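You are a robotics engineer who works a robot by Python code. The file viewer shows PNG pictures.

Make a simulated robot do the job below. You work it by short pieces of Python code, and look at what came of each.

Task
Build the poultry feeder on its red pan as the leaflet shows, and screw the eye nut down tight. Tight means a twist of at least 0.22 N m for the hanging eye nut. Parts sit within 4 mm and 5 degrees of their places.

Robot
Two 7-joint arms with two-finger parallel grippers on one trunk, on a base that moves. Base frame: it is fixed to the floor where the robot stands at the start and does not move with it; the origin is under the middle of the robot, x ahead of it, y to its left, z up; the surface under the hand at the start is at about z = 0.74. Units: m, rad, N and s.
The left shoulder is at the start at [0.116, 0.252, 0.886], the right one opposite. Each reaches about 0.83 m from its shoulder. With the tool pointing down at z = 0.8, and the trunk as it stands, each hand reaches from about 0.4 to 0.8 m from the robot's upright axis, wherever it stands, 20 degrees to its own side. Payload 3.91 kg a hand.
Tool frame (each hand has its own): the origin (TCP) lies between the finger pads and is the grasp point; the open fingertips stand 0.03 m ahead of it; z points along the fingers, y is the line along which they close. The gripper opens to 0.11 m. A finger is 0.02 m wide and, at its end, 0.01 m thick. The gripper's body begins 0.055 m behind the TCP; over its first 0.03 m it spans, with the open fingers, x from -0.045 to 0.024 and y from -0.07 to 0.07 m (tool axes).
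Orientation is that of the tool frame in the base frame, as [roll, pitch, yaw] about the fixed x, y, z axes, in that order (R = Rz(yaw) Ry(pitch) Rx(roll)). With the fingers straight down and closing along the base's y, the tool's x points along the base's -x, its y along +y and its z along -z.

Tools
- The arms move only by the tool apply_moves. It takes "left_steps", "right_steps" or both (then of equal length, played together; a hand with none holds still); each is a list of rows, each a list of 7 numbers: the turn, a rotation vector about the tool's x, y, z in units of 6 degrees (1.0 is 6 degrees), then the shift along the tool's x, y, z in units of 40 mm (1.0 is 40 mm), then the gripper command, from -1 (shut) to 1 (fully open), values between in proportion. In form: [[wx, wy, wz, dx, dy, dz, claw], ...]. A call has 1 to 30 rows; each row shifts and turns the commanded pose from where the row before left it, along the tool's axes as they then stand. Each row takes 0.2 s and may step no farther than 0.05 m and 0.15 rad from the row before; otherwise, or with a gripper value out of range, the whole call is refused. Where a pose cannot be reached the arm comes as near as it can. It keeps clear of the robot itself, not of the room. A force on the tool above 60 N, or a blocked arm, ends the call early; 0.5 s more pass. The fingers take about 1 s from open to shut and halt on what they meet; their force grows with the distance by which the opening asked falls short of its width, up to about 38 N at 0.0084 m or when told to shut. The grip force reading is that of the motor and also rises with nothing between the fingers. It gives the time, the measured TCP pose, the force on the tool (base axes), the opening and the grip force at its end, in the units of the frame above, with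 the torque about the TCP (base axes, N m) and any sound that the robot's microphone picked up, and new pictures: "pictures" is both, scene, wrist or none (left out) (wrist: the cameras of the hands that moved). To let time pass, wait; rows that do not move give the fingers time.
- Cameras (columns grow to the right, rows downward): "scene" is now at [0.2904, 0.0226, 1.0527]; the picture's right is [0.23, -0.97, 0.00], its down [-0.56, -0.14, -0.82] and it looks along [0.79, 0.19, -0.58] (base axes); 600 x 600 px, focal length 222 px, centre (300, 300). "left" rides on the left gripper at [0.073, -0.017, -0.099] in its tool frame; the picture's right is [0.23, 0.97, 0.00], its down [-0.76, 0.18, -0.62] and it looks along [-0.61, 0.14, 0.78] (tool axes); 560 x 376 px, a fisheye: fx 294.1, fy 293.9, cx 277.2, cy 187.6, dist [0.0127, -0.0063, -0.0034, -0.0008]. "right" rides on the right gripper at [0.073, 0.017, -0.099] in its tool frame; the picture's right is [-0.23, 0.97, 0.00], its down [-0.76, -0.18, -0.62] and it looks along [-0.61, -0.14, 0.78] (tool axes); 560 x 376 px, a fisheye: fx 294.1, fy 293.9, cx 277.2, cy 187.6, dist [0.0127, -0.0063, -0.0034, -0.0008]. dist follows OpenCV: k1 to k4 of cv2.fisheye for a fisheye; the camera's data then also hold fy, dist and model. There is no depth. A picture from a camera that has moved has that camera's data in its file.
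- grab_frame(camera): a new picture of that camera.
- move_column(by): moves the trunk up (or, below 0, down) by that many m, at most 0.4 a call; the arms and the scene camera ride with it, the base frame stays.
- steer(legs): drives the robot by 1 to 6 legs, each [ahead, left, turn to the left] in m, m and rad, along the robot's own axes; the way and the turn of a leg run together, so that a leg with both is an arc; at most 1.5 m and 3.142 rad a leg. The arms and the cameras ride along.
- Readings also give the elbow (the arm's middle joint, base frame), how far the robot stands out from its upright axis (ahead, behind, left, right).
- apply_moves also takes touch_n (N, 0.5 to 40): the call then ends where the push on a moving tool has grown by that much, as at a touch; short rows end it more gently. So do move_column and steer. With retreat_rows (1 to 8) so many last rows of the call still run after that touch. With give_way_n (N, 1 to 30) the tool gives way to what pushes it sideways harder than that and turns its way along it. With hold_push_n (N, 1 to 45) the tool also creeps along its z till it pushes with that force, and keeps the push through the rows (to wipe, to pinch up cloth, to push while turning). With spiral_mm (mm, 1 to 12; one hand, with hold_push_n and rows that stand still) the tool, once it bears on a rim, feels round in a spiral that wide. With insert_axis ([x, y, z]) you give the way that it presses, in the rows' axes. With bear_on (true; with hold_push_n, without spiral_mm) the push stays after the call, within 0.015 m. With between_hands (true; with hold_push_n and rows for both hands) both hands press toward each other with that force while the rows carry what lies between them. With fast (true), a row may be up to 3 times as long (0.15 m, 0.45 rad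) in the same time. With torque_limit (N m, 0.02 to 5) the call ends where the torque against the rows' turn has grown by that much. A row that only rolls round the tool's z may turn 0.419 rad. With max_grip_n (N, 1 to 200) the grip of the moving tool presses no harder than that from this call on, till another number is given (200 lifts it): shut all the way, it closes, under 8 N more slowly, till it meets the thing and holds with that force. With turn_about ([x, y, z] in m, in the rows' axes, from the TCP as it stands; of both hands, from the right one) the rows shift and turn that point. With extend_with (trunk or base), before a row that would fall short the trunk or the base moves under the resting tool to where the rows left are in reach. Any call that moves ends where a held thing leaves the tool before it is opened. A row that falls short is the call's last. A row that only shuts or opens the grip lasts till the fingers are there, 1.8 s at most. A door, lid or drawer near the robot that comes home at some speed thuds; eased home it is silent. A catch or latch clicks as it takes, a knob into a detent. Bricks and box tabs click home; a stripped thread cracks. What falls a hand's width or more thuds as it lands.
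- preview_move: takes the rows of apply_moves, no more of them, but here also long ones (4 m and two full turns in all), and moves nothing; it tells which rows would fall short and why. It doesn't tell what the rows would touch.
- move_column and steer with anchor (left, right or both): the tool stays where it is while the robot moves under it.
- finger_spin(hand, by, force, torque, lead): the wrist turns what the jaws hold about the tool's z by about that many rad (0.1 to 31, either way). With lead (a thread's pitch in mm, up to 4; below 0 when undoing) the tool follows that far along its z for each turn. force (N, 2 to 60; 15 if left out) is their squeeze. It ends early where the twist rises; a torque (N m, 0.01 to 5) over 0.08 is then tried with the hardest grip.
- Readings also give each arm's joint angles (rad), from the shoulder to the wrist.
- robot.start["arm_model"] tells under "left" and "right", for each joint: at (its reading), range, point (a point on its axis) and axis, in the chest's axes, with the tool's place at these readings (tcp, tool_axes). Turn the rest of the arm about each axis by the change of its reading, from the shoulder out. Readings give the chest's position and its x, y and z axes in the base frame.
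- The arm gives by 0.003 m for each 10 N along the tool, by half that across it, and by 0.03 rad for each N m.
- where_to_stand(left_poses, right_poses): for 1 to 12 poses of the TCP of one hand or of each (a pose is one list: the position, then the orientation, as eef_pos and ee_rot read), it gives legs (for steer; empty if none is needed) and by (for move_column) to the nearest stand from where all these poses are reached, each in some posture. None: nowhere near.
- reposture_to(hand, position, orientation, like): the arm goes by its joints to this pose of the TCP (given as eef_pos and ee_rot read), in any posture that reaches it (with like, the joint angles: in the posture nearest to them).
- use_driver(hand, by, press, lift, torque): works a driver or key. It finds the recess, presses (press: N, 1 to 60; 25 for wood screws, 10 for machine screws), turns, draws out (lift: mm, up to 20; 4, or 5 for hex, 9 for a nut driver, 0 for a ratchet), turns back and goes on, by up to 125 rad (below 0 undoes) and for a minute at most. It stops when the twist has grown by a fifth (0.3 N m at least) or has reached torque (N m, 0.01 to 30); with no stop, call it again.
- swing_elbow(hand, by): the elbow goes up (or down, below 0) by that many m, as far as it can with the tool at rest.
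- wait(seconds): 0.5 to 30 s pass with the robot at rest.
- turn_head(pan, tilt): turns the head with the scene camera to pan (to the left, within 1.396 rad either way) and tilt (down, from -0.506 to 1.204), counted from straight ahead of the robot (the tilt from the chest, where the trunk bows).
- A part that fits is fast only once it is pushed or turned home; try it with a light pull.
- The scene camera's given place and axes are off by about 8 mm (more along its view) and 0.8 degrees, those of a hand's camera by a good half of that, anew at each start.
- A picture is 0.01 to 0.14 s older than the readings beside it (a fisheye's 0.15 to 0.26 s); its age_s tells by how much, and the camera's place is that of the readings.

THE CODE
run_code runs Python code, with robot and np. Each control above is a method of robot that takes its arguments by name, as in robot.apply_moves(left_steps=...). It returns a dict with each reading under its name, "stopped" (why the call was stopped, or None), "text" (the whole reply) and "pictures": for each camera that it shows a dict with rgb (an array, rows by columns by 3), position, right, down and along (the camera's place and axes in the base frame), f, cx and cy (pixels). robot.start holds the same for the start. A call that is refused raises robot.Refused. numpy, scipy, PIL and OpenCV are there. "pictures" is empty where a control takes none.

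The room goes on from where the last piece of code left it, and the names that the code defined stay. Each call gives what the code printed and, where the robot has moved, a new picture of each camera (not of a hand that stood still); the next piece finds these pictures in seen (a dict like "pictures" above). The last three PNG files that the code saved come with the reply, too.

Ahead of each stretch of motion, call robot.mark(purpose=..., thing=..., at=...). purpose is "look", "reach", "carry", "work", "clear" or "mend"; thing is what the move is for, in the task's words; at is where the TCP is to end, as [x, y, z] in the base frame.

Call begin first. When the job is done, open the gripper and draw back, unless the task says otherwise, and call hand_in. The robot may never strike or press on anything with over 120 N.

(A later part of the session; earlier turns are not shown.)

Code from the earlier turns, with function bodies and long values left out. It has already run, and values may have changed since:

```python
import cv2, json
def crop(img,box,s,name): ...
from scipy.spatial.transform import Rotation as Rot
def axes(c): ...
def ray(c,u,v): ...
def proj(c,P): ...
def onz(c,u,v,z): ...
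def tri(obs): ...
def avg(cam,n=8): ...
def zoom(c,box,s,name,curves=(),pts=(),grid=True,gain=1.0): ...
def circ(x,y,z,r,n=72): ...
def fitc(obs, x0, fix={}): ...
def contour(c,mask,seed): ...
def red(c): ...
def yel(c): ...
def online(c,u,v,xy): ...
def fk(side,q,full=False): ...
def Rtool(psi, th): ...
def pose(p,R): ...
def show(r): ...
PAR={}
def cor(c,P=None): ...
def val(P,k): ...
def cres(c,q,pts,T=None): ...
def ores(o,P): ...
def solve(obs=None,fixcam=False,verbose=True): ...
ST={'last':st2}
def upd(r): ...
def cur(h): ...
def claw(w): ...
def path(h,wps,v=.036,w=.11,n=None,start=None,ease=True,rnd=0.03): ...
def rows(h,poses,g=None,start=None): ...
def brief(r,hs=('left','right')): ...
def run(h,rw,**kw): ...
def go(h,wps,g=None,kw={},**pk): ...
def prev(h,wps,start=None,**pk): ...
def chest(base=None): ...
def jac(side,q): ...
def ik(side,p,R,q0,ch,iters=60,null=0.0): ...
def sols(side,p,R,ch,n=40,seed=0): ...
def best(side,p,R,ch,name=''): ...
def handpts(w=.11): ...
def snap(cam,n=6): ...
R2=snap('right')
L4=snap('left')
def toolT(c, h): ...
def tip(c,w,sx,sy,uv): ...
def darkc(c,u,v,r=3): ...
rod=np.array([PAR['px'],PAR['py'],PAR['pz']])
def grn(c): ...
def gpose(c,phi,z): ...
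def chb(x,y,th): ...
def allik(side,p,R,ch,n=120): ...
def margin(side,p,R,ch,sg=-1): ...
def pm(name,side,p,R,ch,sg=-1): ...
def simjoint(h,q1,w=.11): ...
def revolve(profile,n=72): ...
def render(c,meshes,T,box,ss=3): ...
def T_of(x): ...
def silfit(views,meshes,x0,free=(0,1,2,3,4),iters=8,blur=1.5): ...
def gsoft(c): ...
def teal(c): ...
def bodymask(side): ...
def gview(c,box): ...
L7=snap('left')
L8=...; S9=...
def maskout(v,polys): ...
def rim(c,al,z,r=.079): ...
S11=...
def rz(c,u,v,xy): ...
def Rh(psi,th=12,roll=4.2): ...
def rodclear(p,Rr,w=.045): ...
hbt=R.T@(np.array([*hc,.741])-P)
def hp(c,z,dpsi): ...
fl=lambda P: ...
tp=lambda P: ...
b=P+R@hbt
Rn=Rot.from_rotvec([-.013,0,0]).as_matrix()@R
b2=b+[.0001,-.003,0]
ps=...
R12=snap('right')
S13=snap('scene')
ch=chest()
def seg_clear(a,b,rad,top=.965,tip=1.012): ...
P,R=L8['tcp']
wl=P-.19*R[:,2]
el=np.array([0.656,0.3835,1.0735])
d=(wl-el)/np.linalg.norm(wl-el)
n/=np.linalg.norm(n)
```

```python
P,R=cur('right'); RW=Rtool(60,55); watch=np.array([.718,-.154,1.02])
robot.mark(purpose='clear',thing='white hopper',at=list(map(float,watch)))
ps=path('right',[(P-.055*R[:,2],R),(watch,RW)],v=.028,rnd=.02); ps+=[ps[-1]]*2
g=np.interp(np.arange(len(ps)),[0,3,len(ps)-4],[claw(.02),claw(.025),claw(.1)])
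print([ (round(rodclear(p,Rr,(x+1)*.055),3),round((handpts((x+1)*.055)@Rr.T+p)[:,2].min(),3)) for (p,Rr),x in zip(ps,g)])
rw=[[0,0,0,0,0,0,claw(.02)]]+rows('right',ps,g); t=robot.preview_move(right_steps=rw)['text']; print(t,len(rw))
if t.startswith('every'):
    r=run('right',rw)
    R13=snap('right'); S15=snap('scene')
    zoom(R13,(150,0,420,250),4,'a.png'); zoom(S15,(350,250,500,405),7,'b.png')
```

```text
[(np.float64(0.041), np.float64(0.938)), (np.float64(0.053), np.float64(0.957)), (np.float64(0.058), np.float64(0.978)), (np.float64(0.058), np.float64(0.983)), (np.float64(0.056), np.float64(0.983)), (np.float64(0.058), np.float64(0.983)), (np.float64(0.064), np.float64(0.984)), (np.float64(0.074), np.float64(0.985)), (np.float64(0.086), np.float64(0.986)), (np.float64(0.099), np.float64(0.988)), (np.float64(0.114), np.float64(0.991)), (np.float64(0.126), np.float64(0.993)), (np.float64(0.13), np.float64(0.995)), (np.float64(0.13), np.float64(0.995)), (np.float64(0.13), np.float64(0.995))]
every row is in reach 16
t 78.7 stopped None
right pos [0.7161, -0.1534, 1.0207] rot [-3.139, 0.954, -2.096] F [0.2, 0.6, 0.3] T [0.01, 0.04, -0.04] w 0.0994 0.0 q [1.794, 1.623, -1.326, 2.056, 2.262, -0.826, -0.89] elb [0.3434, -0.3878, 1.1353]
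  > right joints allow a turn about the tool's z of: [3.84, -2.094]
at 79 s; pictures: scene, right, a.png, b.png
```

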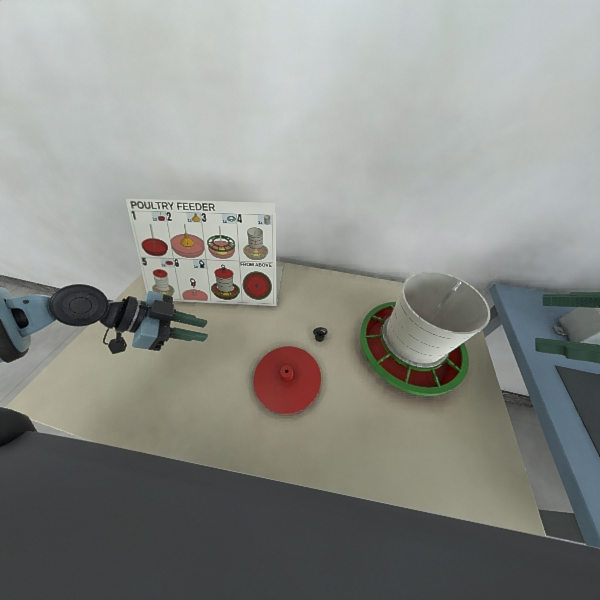

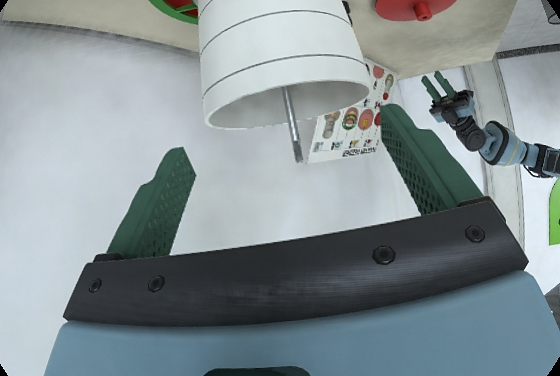

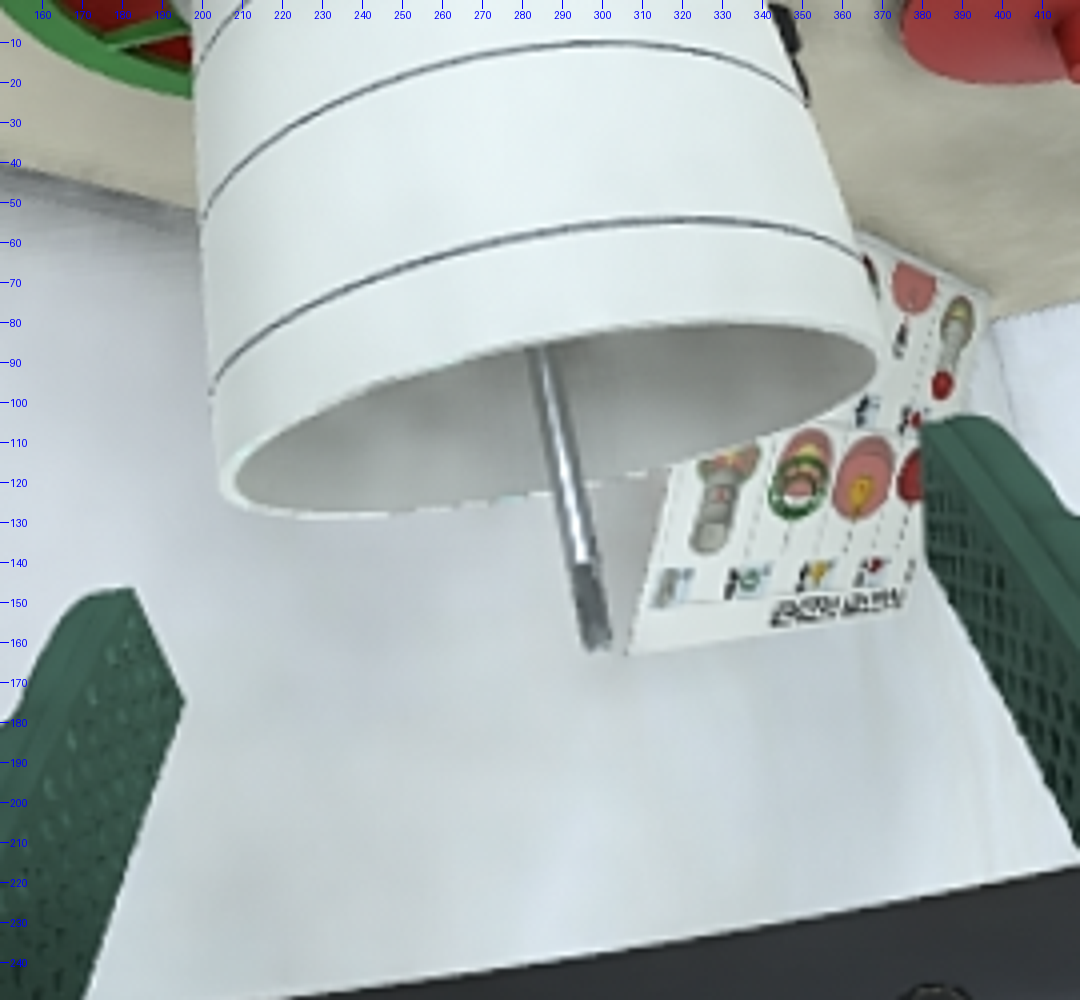

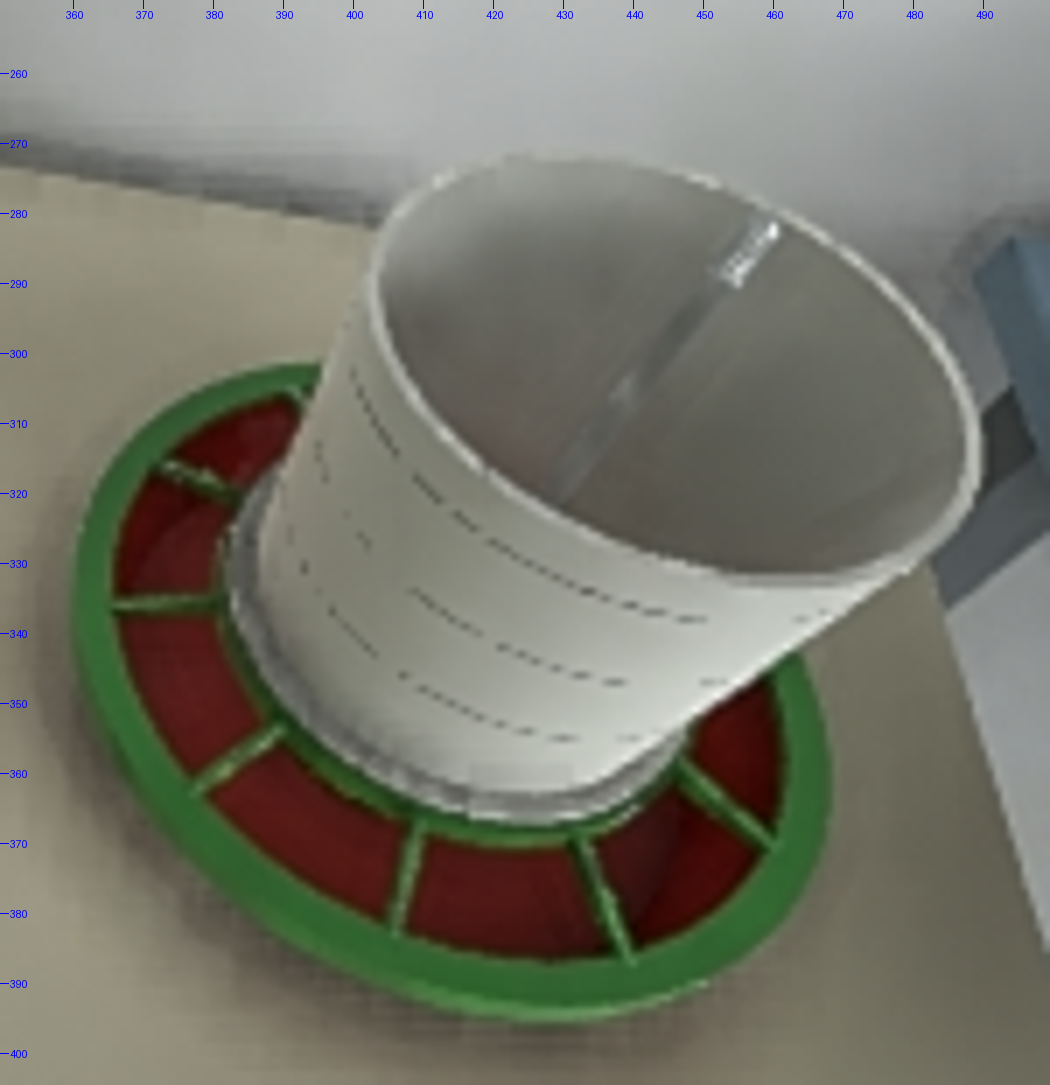

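```python
lc=np.array([PAR['lx'],PAR['ly']]); RL=Rtool(-20,0); lg=np.array([*lc,.798])
robot.mark(purpose='reach',thing='red lid',at=list(map(float,lg)))
ps=path('left',[([lc[0]+.003,lc[1]+.03,.865],Rtool(-24,4)),(lg+[0,0,.03],RL)],v=.032,rnd=.025); ps+=[ps[-1]]*2
rw=rows('left',ps,np.interp(np.arange(len(ps)),[0,6],[claw(.03),claw(.052)])); t=robot.preview_move(left_steps=rw)['text']; print(t,len(rw))
if t.startswith('every'):
    r=run('left',rw); L11=snap('left')
    zoom(cor(L11),(100,0,450,260),3,'a.png',curves=[circ(*lc,PAR['lrz'],PAR['lr']),circ(*lc,PAR['lz'],.0135,24),circ(*lc,PAR['lz'],.0043,12)],gain=1.3)
```

```text
every row is in reach 15
t 81.8 stopped None
left pos [0.6654, 0.2791, 0.8295] rot [3.14, -0.001, 2.797] F [-0.7, 1.0, 0.8] T [-0.04, -0.01, 0.01] w 0.0525 0.0 q [1.99, 0.473, -1.859, 2.033, 1.379, -1.318, 1.246] elb [0.6394, 0.5795, 1.1011]
  > left joints allow a turn about the tool's z of: [4.189, -1.745]
at 82 s; pictures: scene, left, a.png
```

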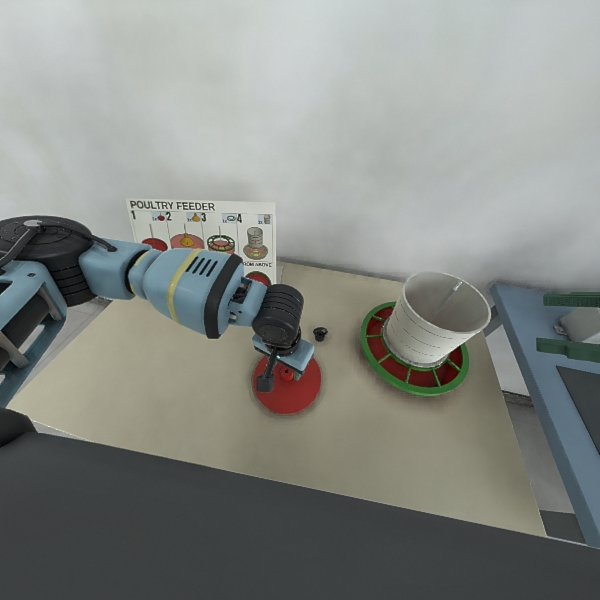

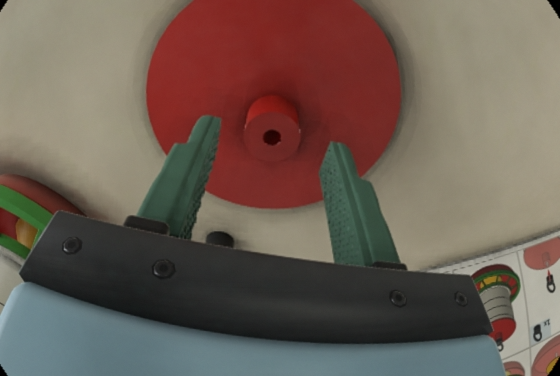

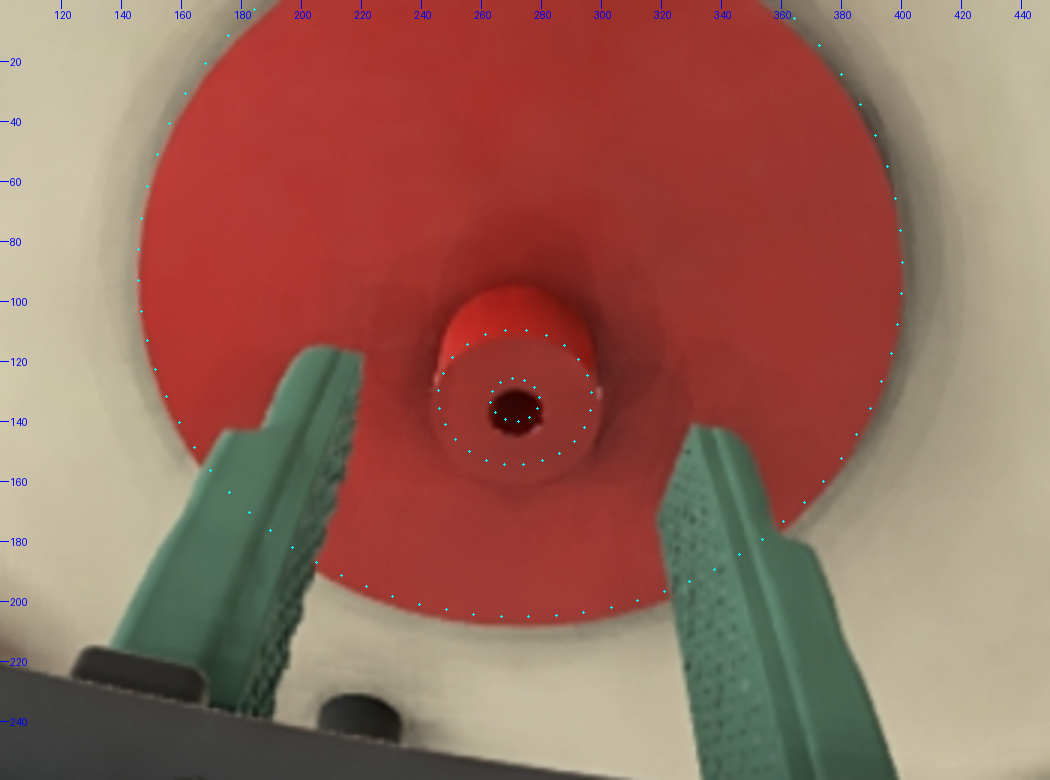

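```python
kp=onz(cor(L11),271.2,137,PAR['lz']); print(kp)
cn=contour(L11,red(L11),(200,60)); cn=cn[(cn[:,1]>3)&((cn[:,1]<140)|((cn[:,0]>212)&(cn[:,0]<315)&(cn[:,1]>190)))]
cn=cn[np.hypot(cn[:,0]-273,(cn[:,1]-90)*1.07)>118][::40]
print(fitc([(cor(L11),cn)],[*lc,PAR['lrz'],PAR['lr']],{'z':PAR['lrz']}))
lg=np.array([kp[0],kp[1],.798])
ps=path('left',[(lg,RL)],v=.012)
r=run('left',rows('left',ps,np.linspace(claw(.05),claw(.042),len(ps))))
r=run('left',[[0,0,0,0,0,0,-1]])
L12=snap('left'); zoom(L12,(180,80,380,260),5,'a.png',gain=1.4)
```

```text
[0.6681 0.2788 0.7877]
(array([0.6685, 0.2789, 0.7498, 0.0851]), np.float64(0.29981631206453485))
t 83.3 stopped None
left pos [0.6696, 0.2788, 0.7961] rot [3.141, -0.002, 2.786] F [0.2, -0.1, -0.8] T [0.02, -0.01, 0.01] w 0.0417 0.0 q [1.934, 0.456, -1.899, 1.979, 1.319, -1.271, 1.223] elb [0.6446, 0.5706, 1.0826]
  > left joints allow a turn about the tool's z of: [4.189, -2.094]
t 83.8 stopped None
left pos [0.6696, 0.2788, 0.796] rot [3.141, -0.004, 2.786] F [0.0, 0.4, 0.1] T [0.03, -0.04, 0.02] w 0.0287 37.8 q [1.932, 0.456, -1.899, 1.979, 1.319, -1.271, 1.223] elb [0.642, 0.5707, 1.0862]
  > left joints allow a turn about the tool's z of: [4.189, -2.094]
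at 84 s; pictures: scene, left, a.png
```

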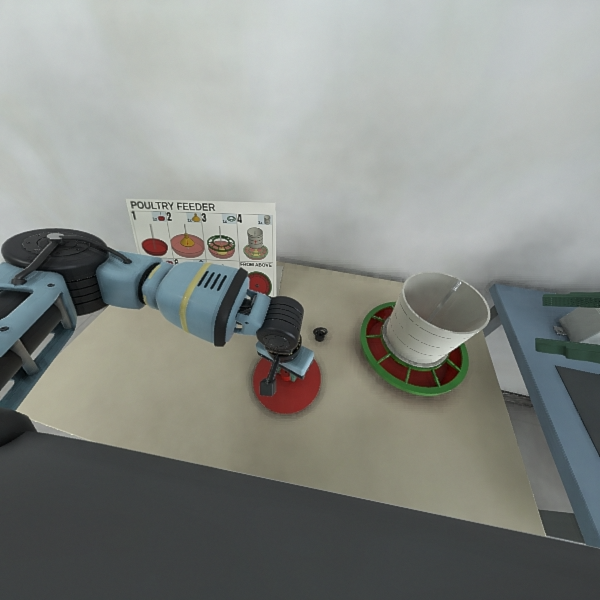

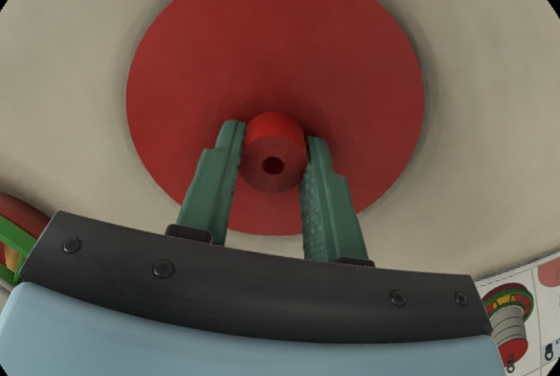

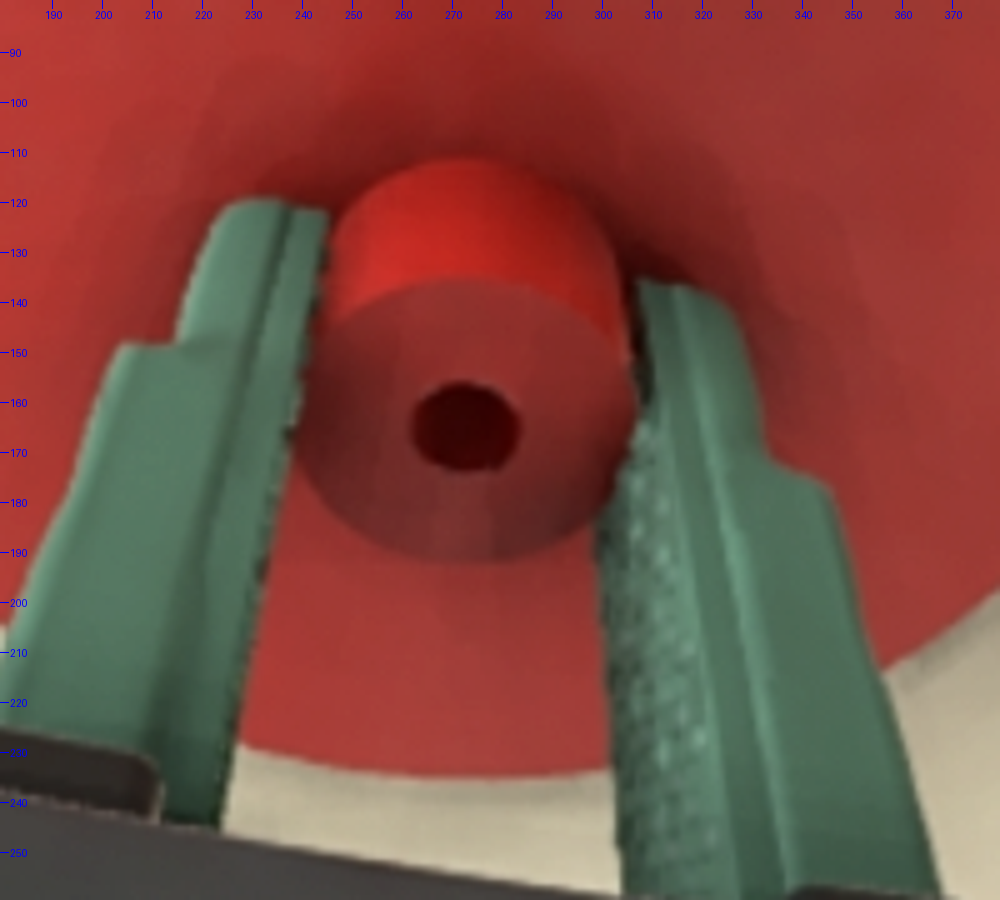

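```python
P,R=cur('left'); kp=onz(cor(L12),272.6,164.8,PAR['lz']); lkt=R.T@(kp-P); print('knob top in tool',lkt)
robot.mark(purpose='carry',thing='red lid',at=[.793,-.024,1.008])
ps=path('left',[(P+[0,0,.08],RL),([.70,.24,1.08],RL)],v=.036)
rw=rows('left',ps); t=robot.preview_move(left_steps=rw)['text']; print(t,len(rw))
if t.startswith('every'):
    r=run('left',rw)
    r=upd(robot.steer(legs=[[0.0,0.0,-0.35]],anchor='right')); brief(r); print(r['robot x, y, heading'],r['chest position'],r['chest axes'])
```

```text
knob top in tool [0.0026 0.0014 0.0083]
every row is in reach 11
t 86.4 stopped None
left pos [0.6975, 0.2408, 1.0808] rot [-3.137, 0.011, 2.794] F [0.1, 0.4, -1.5] T [-0.01, 0.05, 0.05] w 0.0286 37.5 q [2.368, 0.375, -1.517, 1.827, 1.899, -1.651, 1.127] elb [0.6392, 0.544, 1.235]
  > left joints allow a turn about the tool's z of: [4.189, -2.094]
t 89.9 stopped None
left pos [0.6859, 0.0908, 1.0819] rot [-3.138, 0.011, 2.443] F [0.7, 0.3, -0.1] T [0.0, -0.02, 0.0] w 0.0286 38.2 q [2.368, 0.377, -1.517, 1.827, 1.897, -1.651, 1.127] elb [0.7352, 0.3966, 1.2367]
right pos [0.7158, -0.156, 1.0205] rot [-3.138, 0.955, -2.099] F [0.1, 0.2, 0.0] T [0.0, 0.01, 0.03] w 0.0994 0.1 q [1.894, 0.997, -1.372, 1.759, 2.162, -0.927, -0.848] elb [0.3405, -0.3798, 1.1055]
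[0.2705, 0.1969, -0.356] [0.3133, 0.1808, 1.1411] [[0.8337, -0.3085, -0.4579], [0.347, 0.9379, 0.0], [0.4295, -0.1589, 0.889]]
at 90 s; pictures: scene, left
```

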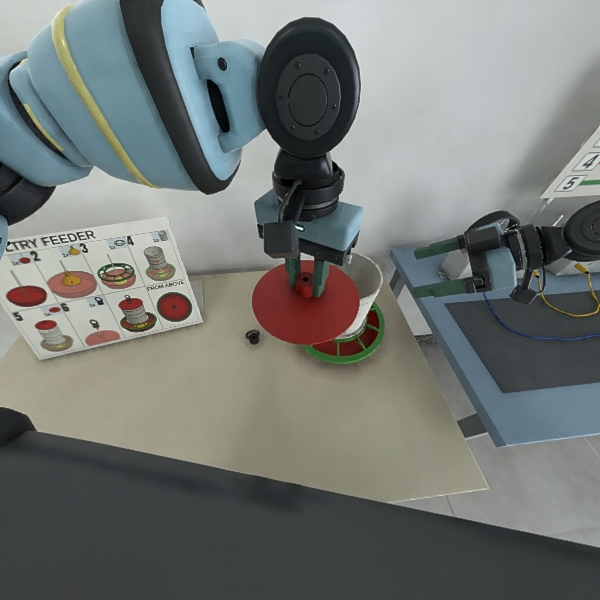

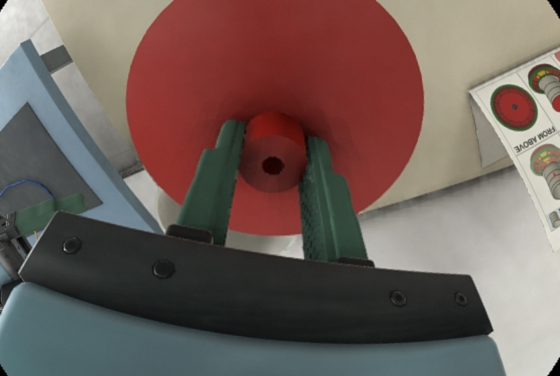

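```python
R14=snap('right'); S16=snap('scene'); L13=snap('left')
P,R=cur('left'); k=P+R@lkt; print(k)
zoom(cor(R14),(180,60,500,260),4,'a.png',curves=[circ(k[0],k[1],k[2]-.038,.0848),np.linspace([.793,-.024,.96],[.793,-.024,1.0112],6)],gain=1.1)
zoom(cor(S16),(240,230,400,375),7,'b.png',curves=[circ(k[0],k[1],k[2]-.038,.0848),circ(.793,-.024,.9595,.0788),circ(.793,-.024,.792,.1313),circ(*k,.0047,10)])
```

```text
[0.6848 0.0934 1.0736]
at 90 s; pictures: a.png, b.png
```

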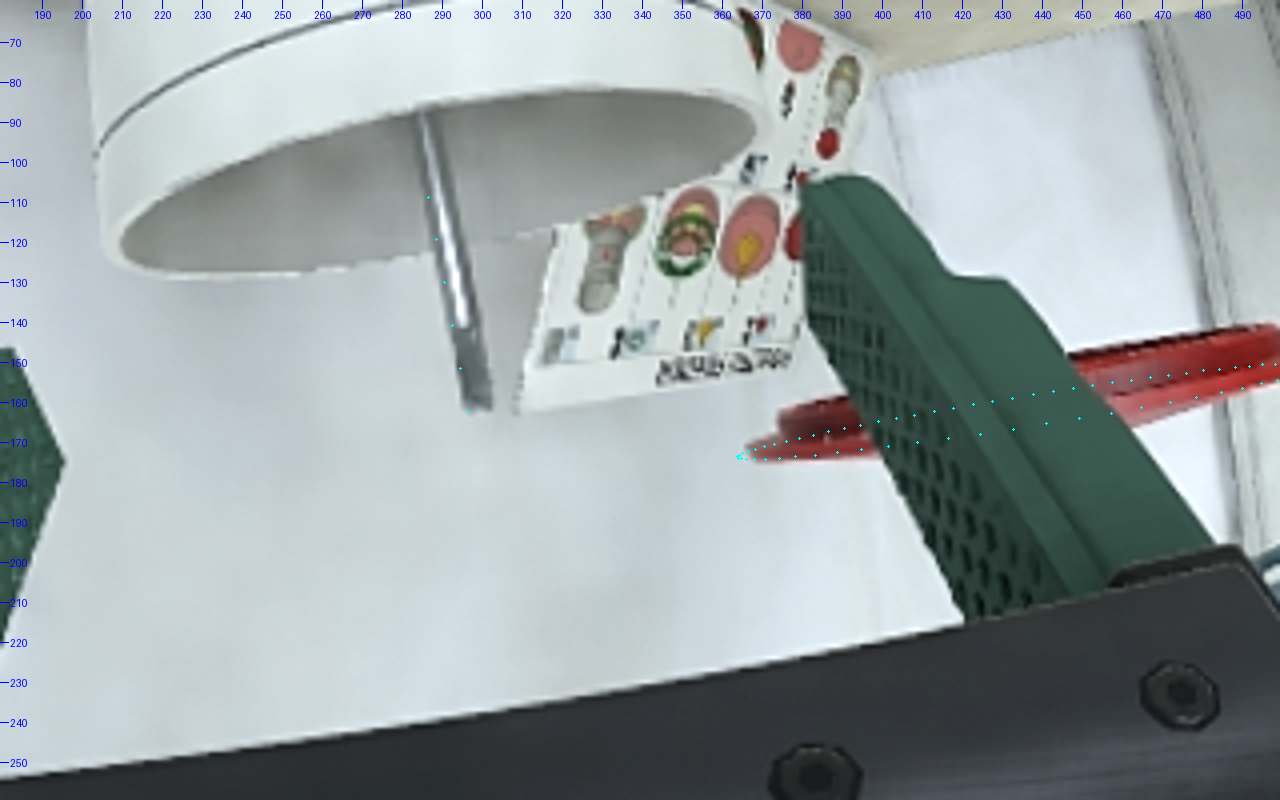

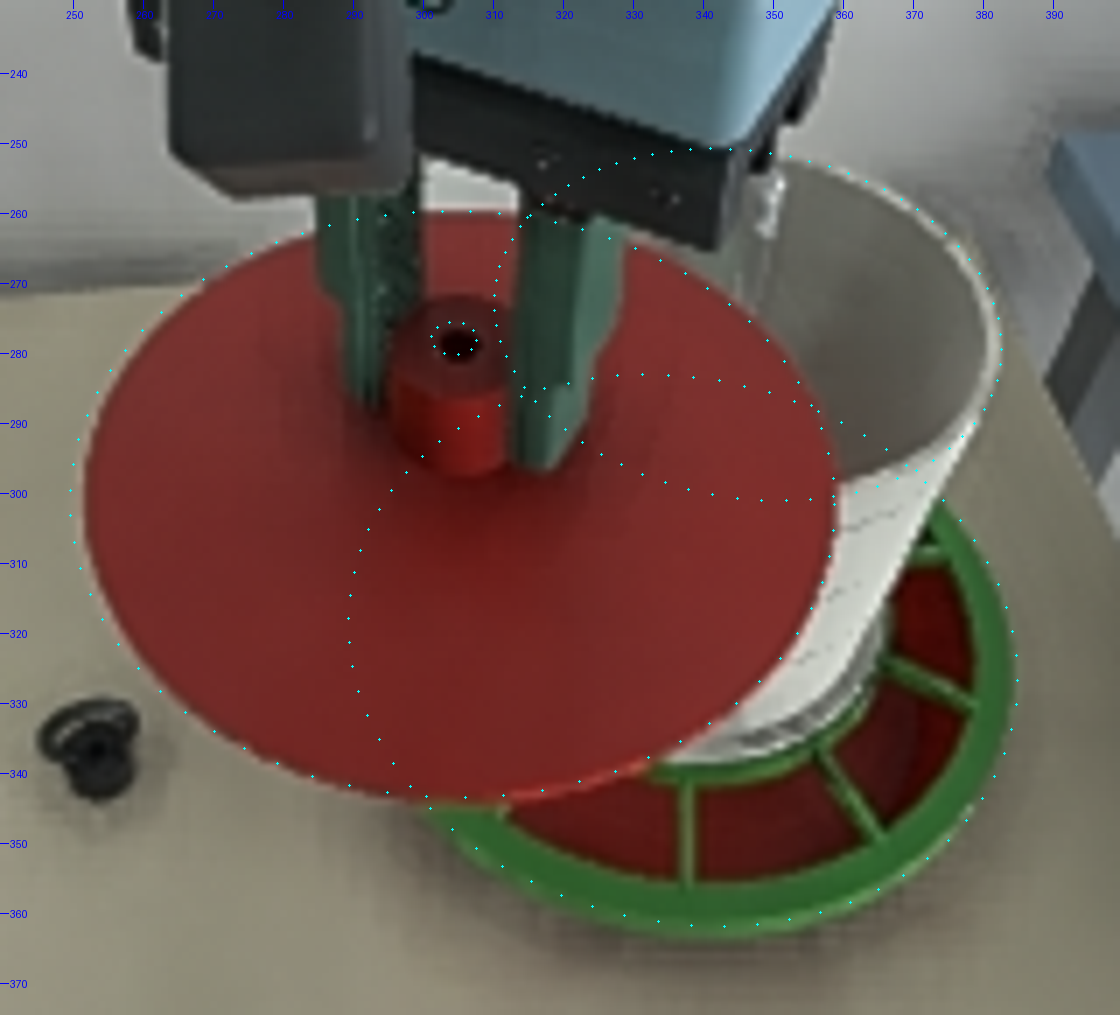

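```python
lkt=np.array([.002,0,.0083]); RL2=Rtool(-35,0)
kab=np.array([.7932,-.0240,1.065]); lab=kab-RL2@lkt
ps=path('left',[(lab+[-.012,.013,.008],RL2),(lab,RL2)],v=.028,rnd=.01); ps+=[ps[-1]]*2
rw=rows('left',ps); t=robot.preview_move(left_steps=rw)['text']; print(t,len(rw))
if t.startswith('every'):
    r=run('left',rw)
    R15=snap('right'); S17=snap('scene')
    P,R=cur('left'); k=P+R@lkt; print(k)
    zoom(R15,(190,70,420,250),6,'a.png',gain=1.1)
    zoom(cor(S17),(280,190,410,375),7,'b.png',curves=[circ(k[0],k[1],k[2]-.038,.0848),circ(.793,-.024,.9595,.0788),circ(.793,-.024,.792,.1313),circ(*k,.0047,10)])
```

```text
every row is in reach 10
t 91.9 stopped None
left pos [0.7944, -0.0238, 1.0718] rot [3.139, 0.001, 2.528] F [0.0, 0.6, 0.4] T [0.0, -0.01, 0.01] w 0.0286 38.1 q [2.311, -0.014, -1.58, 0.997, 1.794, -1.702, 0.764] elb [0.7086, 0.2685, 1.2152]
  > left joints allow a turn about the tool's z of: [3.665, -2.269]
[ 0.7928 -0.0226  1.0635]
at 92 s; pictures: scene, left, a.png, b.png
```

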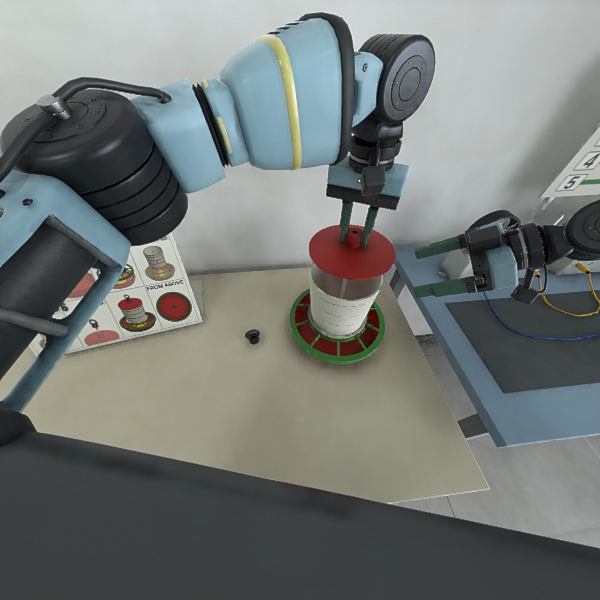

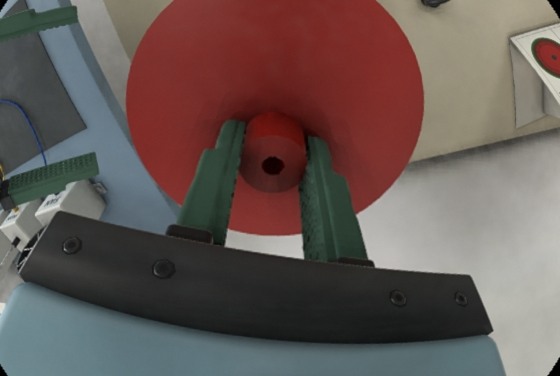

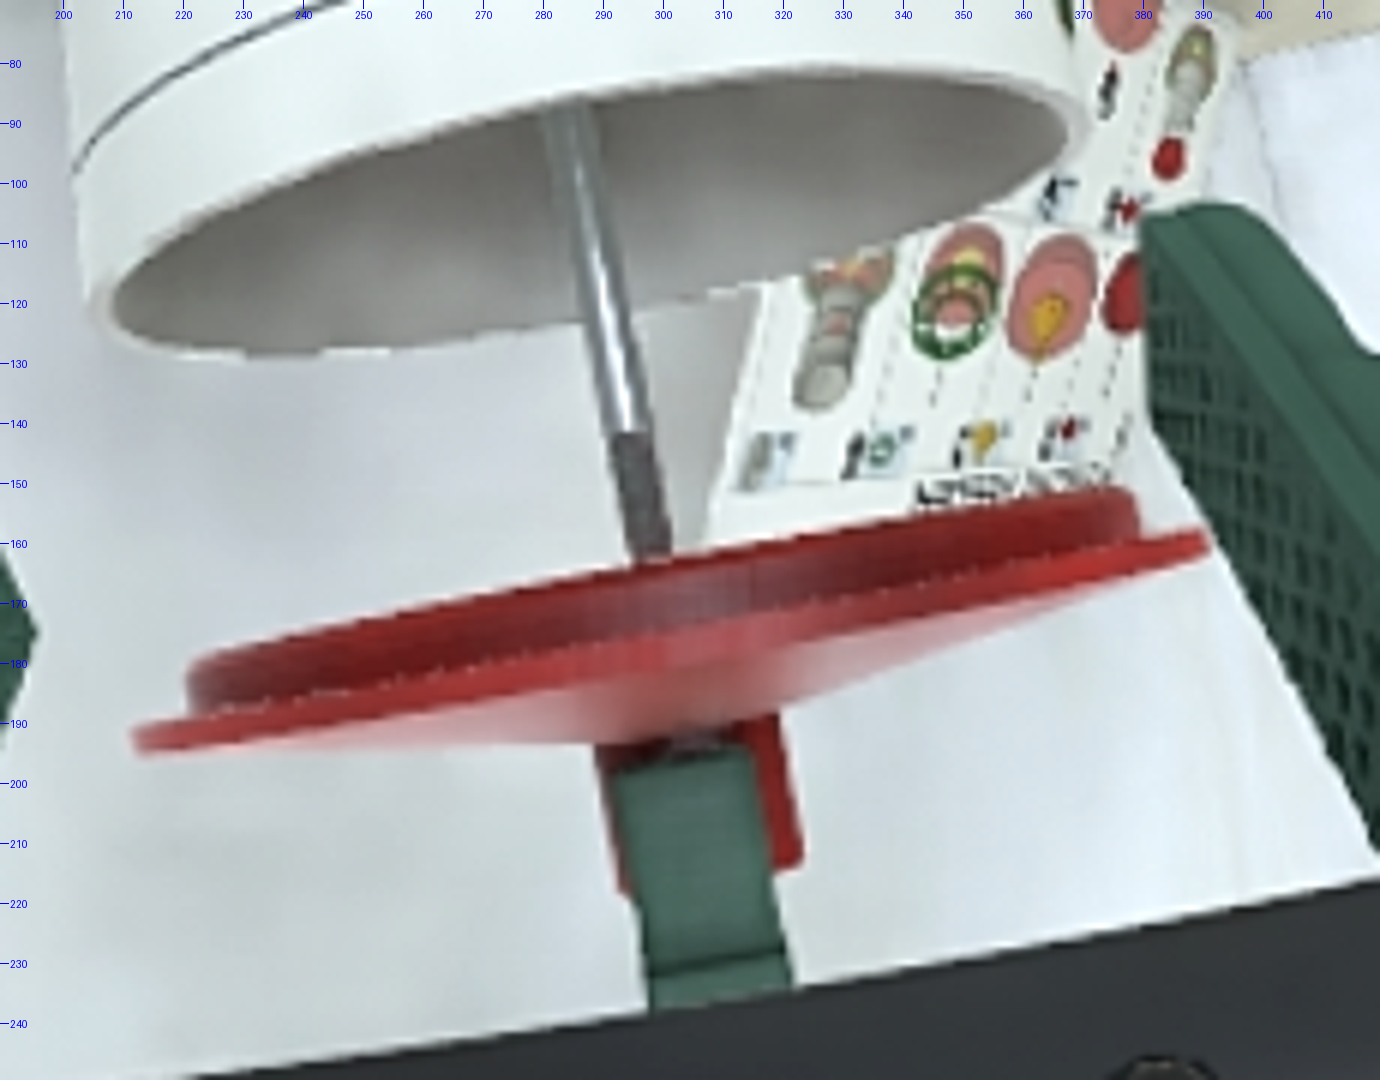

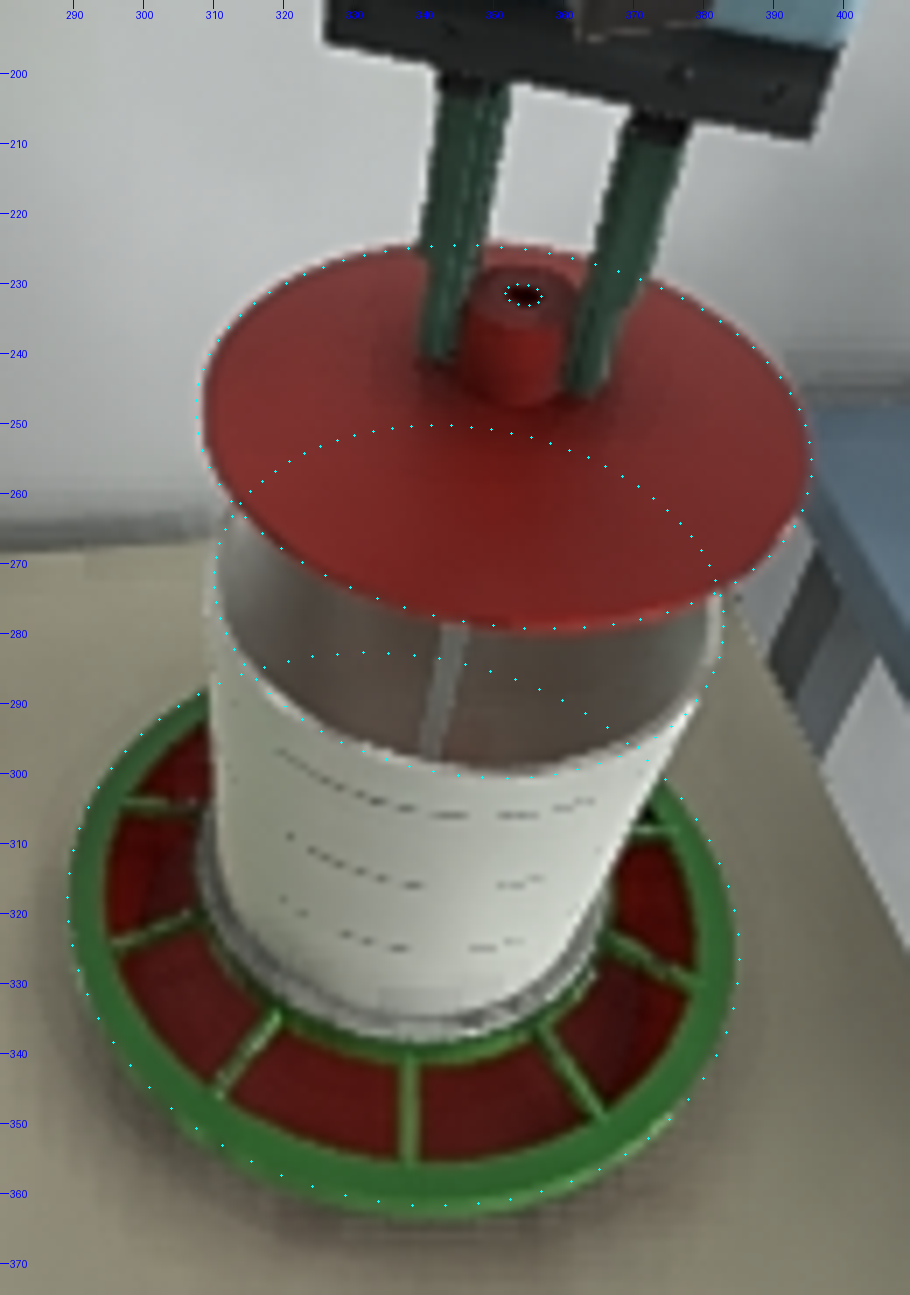

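```python
def lat(c,pts,xy=(.793,-.024)):
    cc=cor(c); w=np.array(xy)-cc['position'][:2]; b0=np.arctan2(w[1],w[0]); D=np.linalg.norm(w)
    bs=[np.arctan2(*ray(cc,u,v)[[1,0]])-b0 for u,v in pts]
    return np.array(bs)*D*1000,np.array([-np.sin(b0),np.cos(b0)])
def edge_mid(c,v,u0,u1,f):
    # centre of a band in row v, by a feature function
    x=f(c['rgb'][v,u0:u1].astype(float)); lo,hi=x.min(),x.max(); w=np.clip((x-lo)/(hi-lo)*2-.5,0,1); return u0+(w*np.arange(len(x))).sum()/w.sum()
rr=[(edge_mid(R15,v,286,306,lambda a:-a.sum(1)),v) for v in (145,149,153,157)]; print(rr)
print('R rod',lat(R15,rr+[(284.7,90)]))
print('R rim',lat(R15,[(211.5,193),(391.3,159.5)])[0].mean(),'spigot',lat(R15,[(220.5,184),(379.3,156)])[0].mean(),'knob',lat(R15,[(288.7,194.5),(319.4,189)])[0].mean(),lat(R15,[(292.6,217),(323.2,212)])[0].mean())
sr=[(edge_mid(S17,v,334,352,lambda a:a[:,2]),v) for v in (281,284,288,292,296)]; print(sr)
print('S rod',lat(S17,sr)); print('S hole',lat(S17,[darkc(S17,354,232,4)])[0])
cn=contour(S17,red(S17),(340,262)); cn=cn[cn[:,1]<280]; l=lat(S17,cn)[0]; print('S rim',(l.min()+l.max())/2,l.max()-l.min())
```

```text
[(np.float64(295.6092233009709), 145), (np.float64(296.0569610665051), 149), (np.float64(296.50440729483284), 153), (np.float64(297.52870967741933), 157)]
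R rod (array([1.9817, 1.6992, 1.4196, 1.6685, 1.8367]), array([-0.8294,  0.5586]))
R rim 1.8619704220341973 spigot 1.5651847650388788 knob 1.7853346809960824 1.5996107535100652
[(np.float64(344.55395683453236), 281), (np.float64(343.5), 284), (np.float64(342.6754716981132), 288), (np.float64(342.16470588235296), 292), (np.float64(339.2875536480687), 296)]
S rod (array([-0.697 ,  0.1943,  0.1038, -0.7192,  4.0517]), array([0.4506, 0.8927]))
S hole [0.8974]
S rim 0.5965701082163193 168.1708568648998
at 92 s; pictures: none, as the robot has not moved
```

```python
P,R=cur('left'); b=P+[-.00056,-.00084,0]
ps=[(b-[0,0,d],R) for d in np.arange(.004,.0761,.004)]
r=run('left',rows('left',ps),touch_n=3)
P,R=cur('left'); print('knob top',P+R@lkt)
R16=snap('right'); zoom(R16,(190,50,420,230),6,'a.png',gain=1.1)
```

```text
t 95.9 stopped stopped in row 18 (left hand): the force on the tool changed by as much as was asked; the commanded pose now lies on the row's line, as far along as the tool got
left pos [0.794, -0.0269, 1.0095] rot [3.139, 0.003, 2.528] F [0.0, 0.3, -0.8] T [0.0, -0.01, -0.02] w 0.0286 38.0 q [2.204, 0.01, -1.621, 1.073, 1.731, -1.604, 0.803] elb [0.7183, 0.2759, 1.1823]
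  > left joints allow a turn about the tool's z of: [3.665, -2.269]
  > stopped in row 18 (left hand): the force on the tool changed by as much as was asked; the commanded pose now lies on the row's line, as far along as the tool got
knob top [ 0.7924 -0.0257  1.0012]
at 96 s; pictures: scene, left, a.png
```

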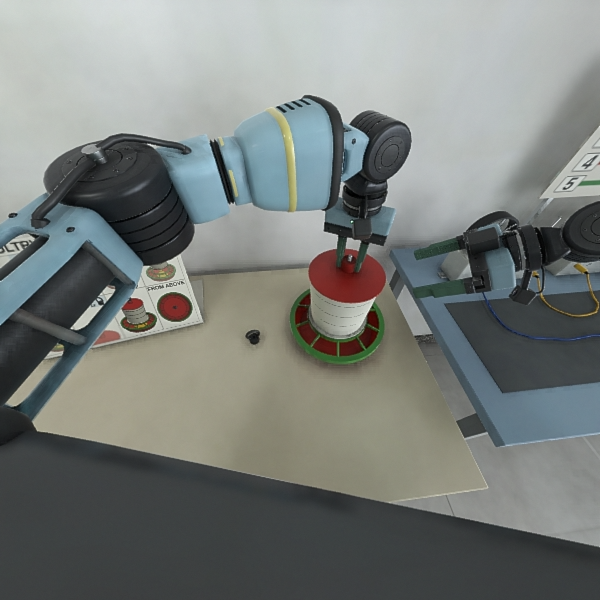

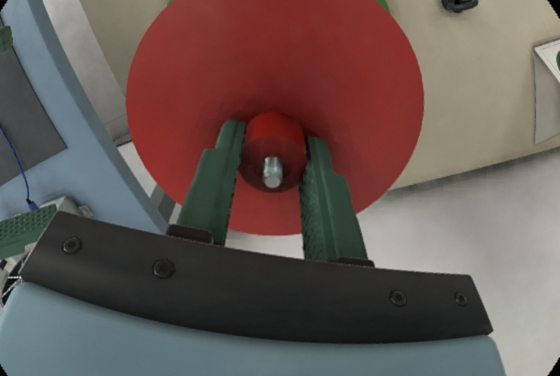

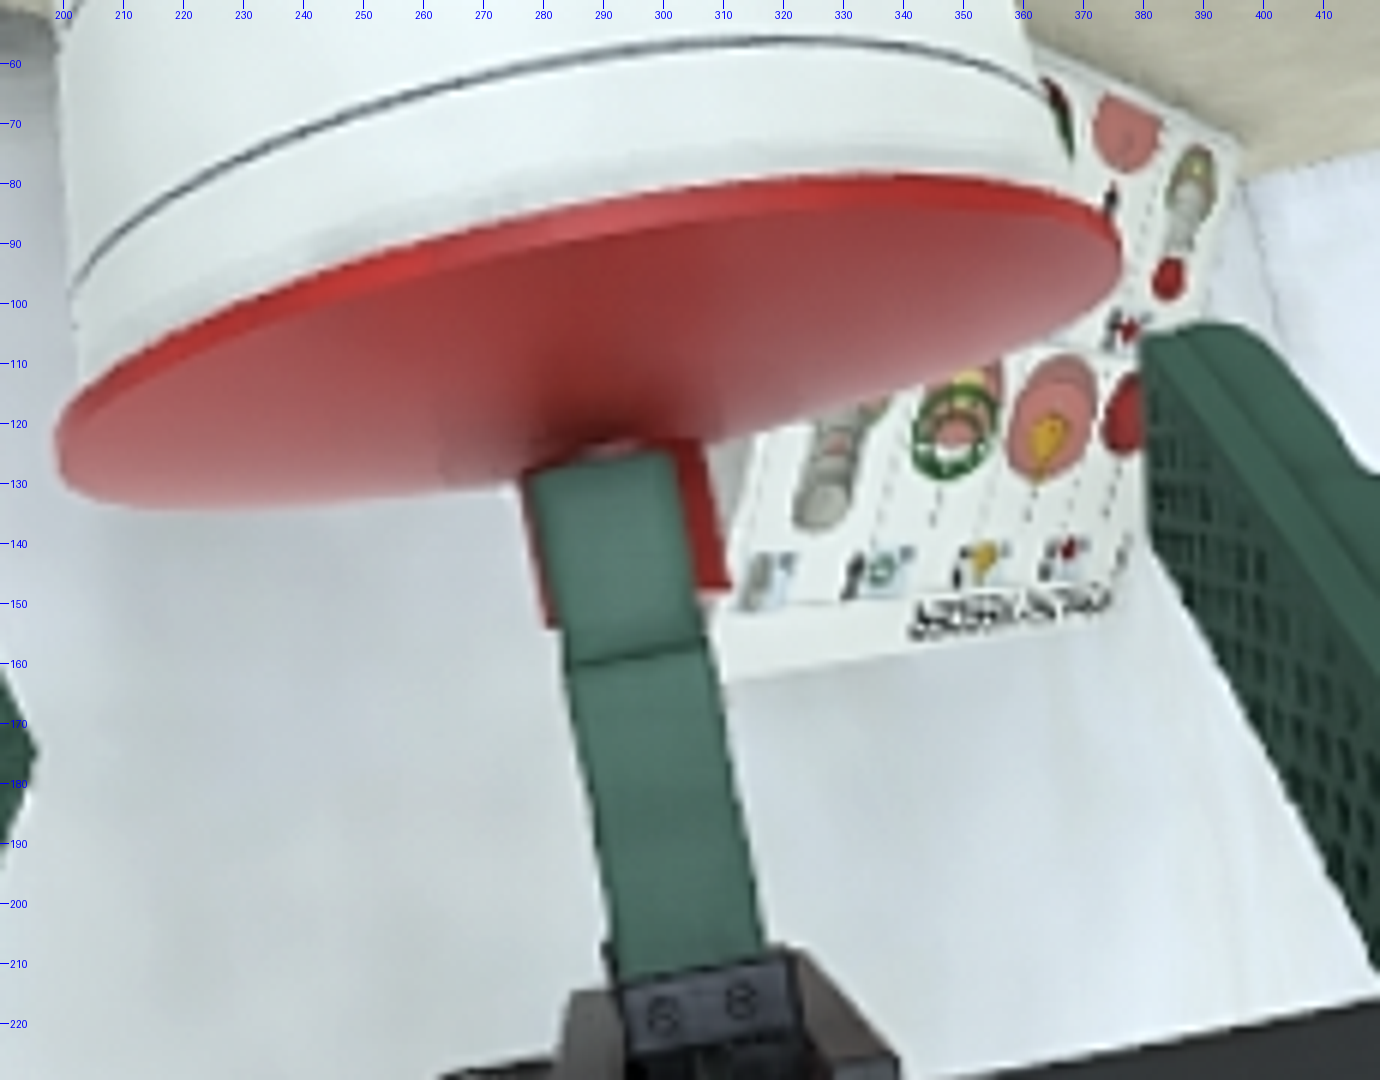

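```python
L14=snap('left'); S18=snap('scene')
def nutmesh(rb,hb,zc_,Rm,rt,yaw):
    base=revolve([(0,0),(rb,0),(rb,hb),(0,hb)],24)
    a=np.linspace(0,2*np.pi,25)[None]; b=np.linspace(0,2*np.pi,9)[:,None]
    rr=Rm+rt*np.cos(b); T=np.stack([rr*np.cos(a),rt*np.sin(b)+0*a,zc_+rr*np.sin(a)],-1)
    return [base,T@Rot.from_euler('z',yaw).as_matrix().T]
def darkview(c,box):
    a=c['rgb'].astype(float); g=a.mean(2); sub=g[box[1]:box[3],box[0]:box[2]]
    bg=np.percentile(sub,75); lo=np.percentile(sub,8)
    m=np.clip(((bg*.8)-g)/(bg*.8-(lo+.25*(bg-lo))),0,1)
    return (cor(c),m,(~teal(c)).astype(float),box)
NV=[darkview(L8,(343,198,396,264)),darkview(L7,(178,44,218,76)),darkview(R2,(187,136,216,174)),darkview(S11,(309,322,331,345)),darkview(S18,(241,325,265,348)),darkview(L4,(41,86,77,116))]
def nres(x,views,shift=True):
    M=nutmesh(*x[2:]); out=[]
    for i,(c,m,v,box) in enumerate(views):
        sl=(slice(box[1],box[3]),slice(box[0],box[2])); im=render(c,M,(np.array([x[0],x[1],.741]),np.eye(3)),box,4)
        if shift:
            yy,xx=np.mgrid[:im.shape[0],:im.shape[1]]; w1=im*v[sl]; w2=m[sl]*v[sl]
            dx=(w2*xx).sum()/w2.sum()-(w1*xx).sum()/w1.sum(); dy=(w2*yy).sum()/w2.sum()-(w1*yy).sum()/w1.sum()
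            im=cv2.warpAffine(im,np.array([[1,0,dx],[0,1,dy]]),im.shape[::-1]); out.append([dx,dy])
        out.append(cv2.GaussianBlur((im-m[sl])*v[sl],(0,0),.8).ravel())
    return np.concatenate(out)
def gn(f,x,st_,it=8):
    x=np.array(x,float)
    for _ in range(it):
        J=[]
        for i,s in enumerate(st_):
            y=x.copy();z=x.copy();y[i]+=s;z[i]-=s;J.append((f(y)-f(z))/(2*s))
        x-=np.linalg.lstsq(np.array(J).T,f(x),rcond=None)[0]
    return x
x0=[.797,.212,.012,.018,.032,.0155,.003]
print([(y,round(np.sum(nres(x0+[np.radians(y)],NV)**2))) for y in range(0,180,15)])
y0=min(range(0,180,15),key=lambda y:np.sum(nres(x0+[np.radians(y)],NV)**2))
xn=gn(lambda x:nres(x,NV),x0+[np.radians(y0)],[.0004]*7+[.04]); print(xn,np.degrees(xn[-1]),np.sum(nres(xn,NV)**2))
zoom(L14,(225,105,325,205),9,'a.png',gain=1.3)
```

```text
[(0, 881), (15, 979), (30, 1112), (45, 1183), (60, 1076), (75, 817), (90, 415), (105, 257), (120, 464), (135, 659), (150, 770), (165, 827)]
[0.7963 0.2117 0.0138 0.0167 0.03   0.0169 0.0036 1.72  ] 98.55088961848396 93.27671272350463
at 96 s; pictures: a.png
```

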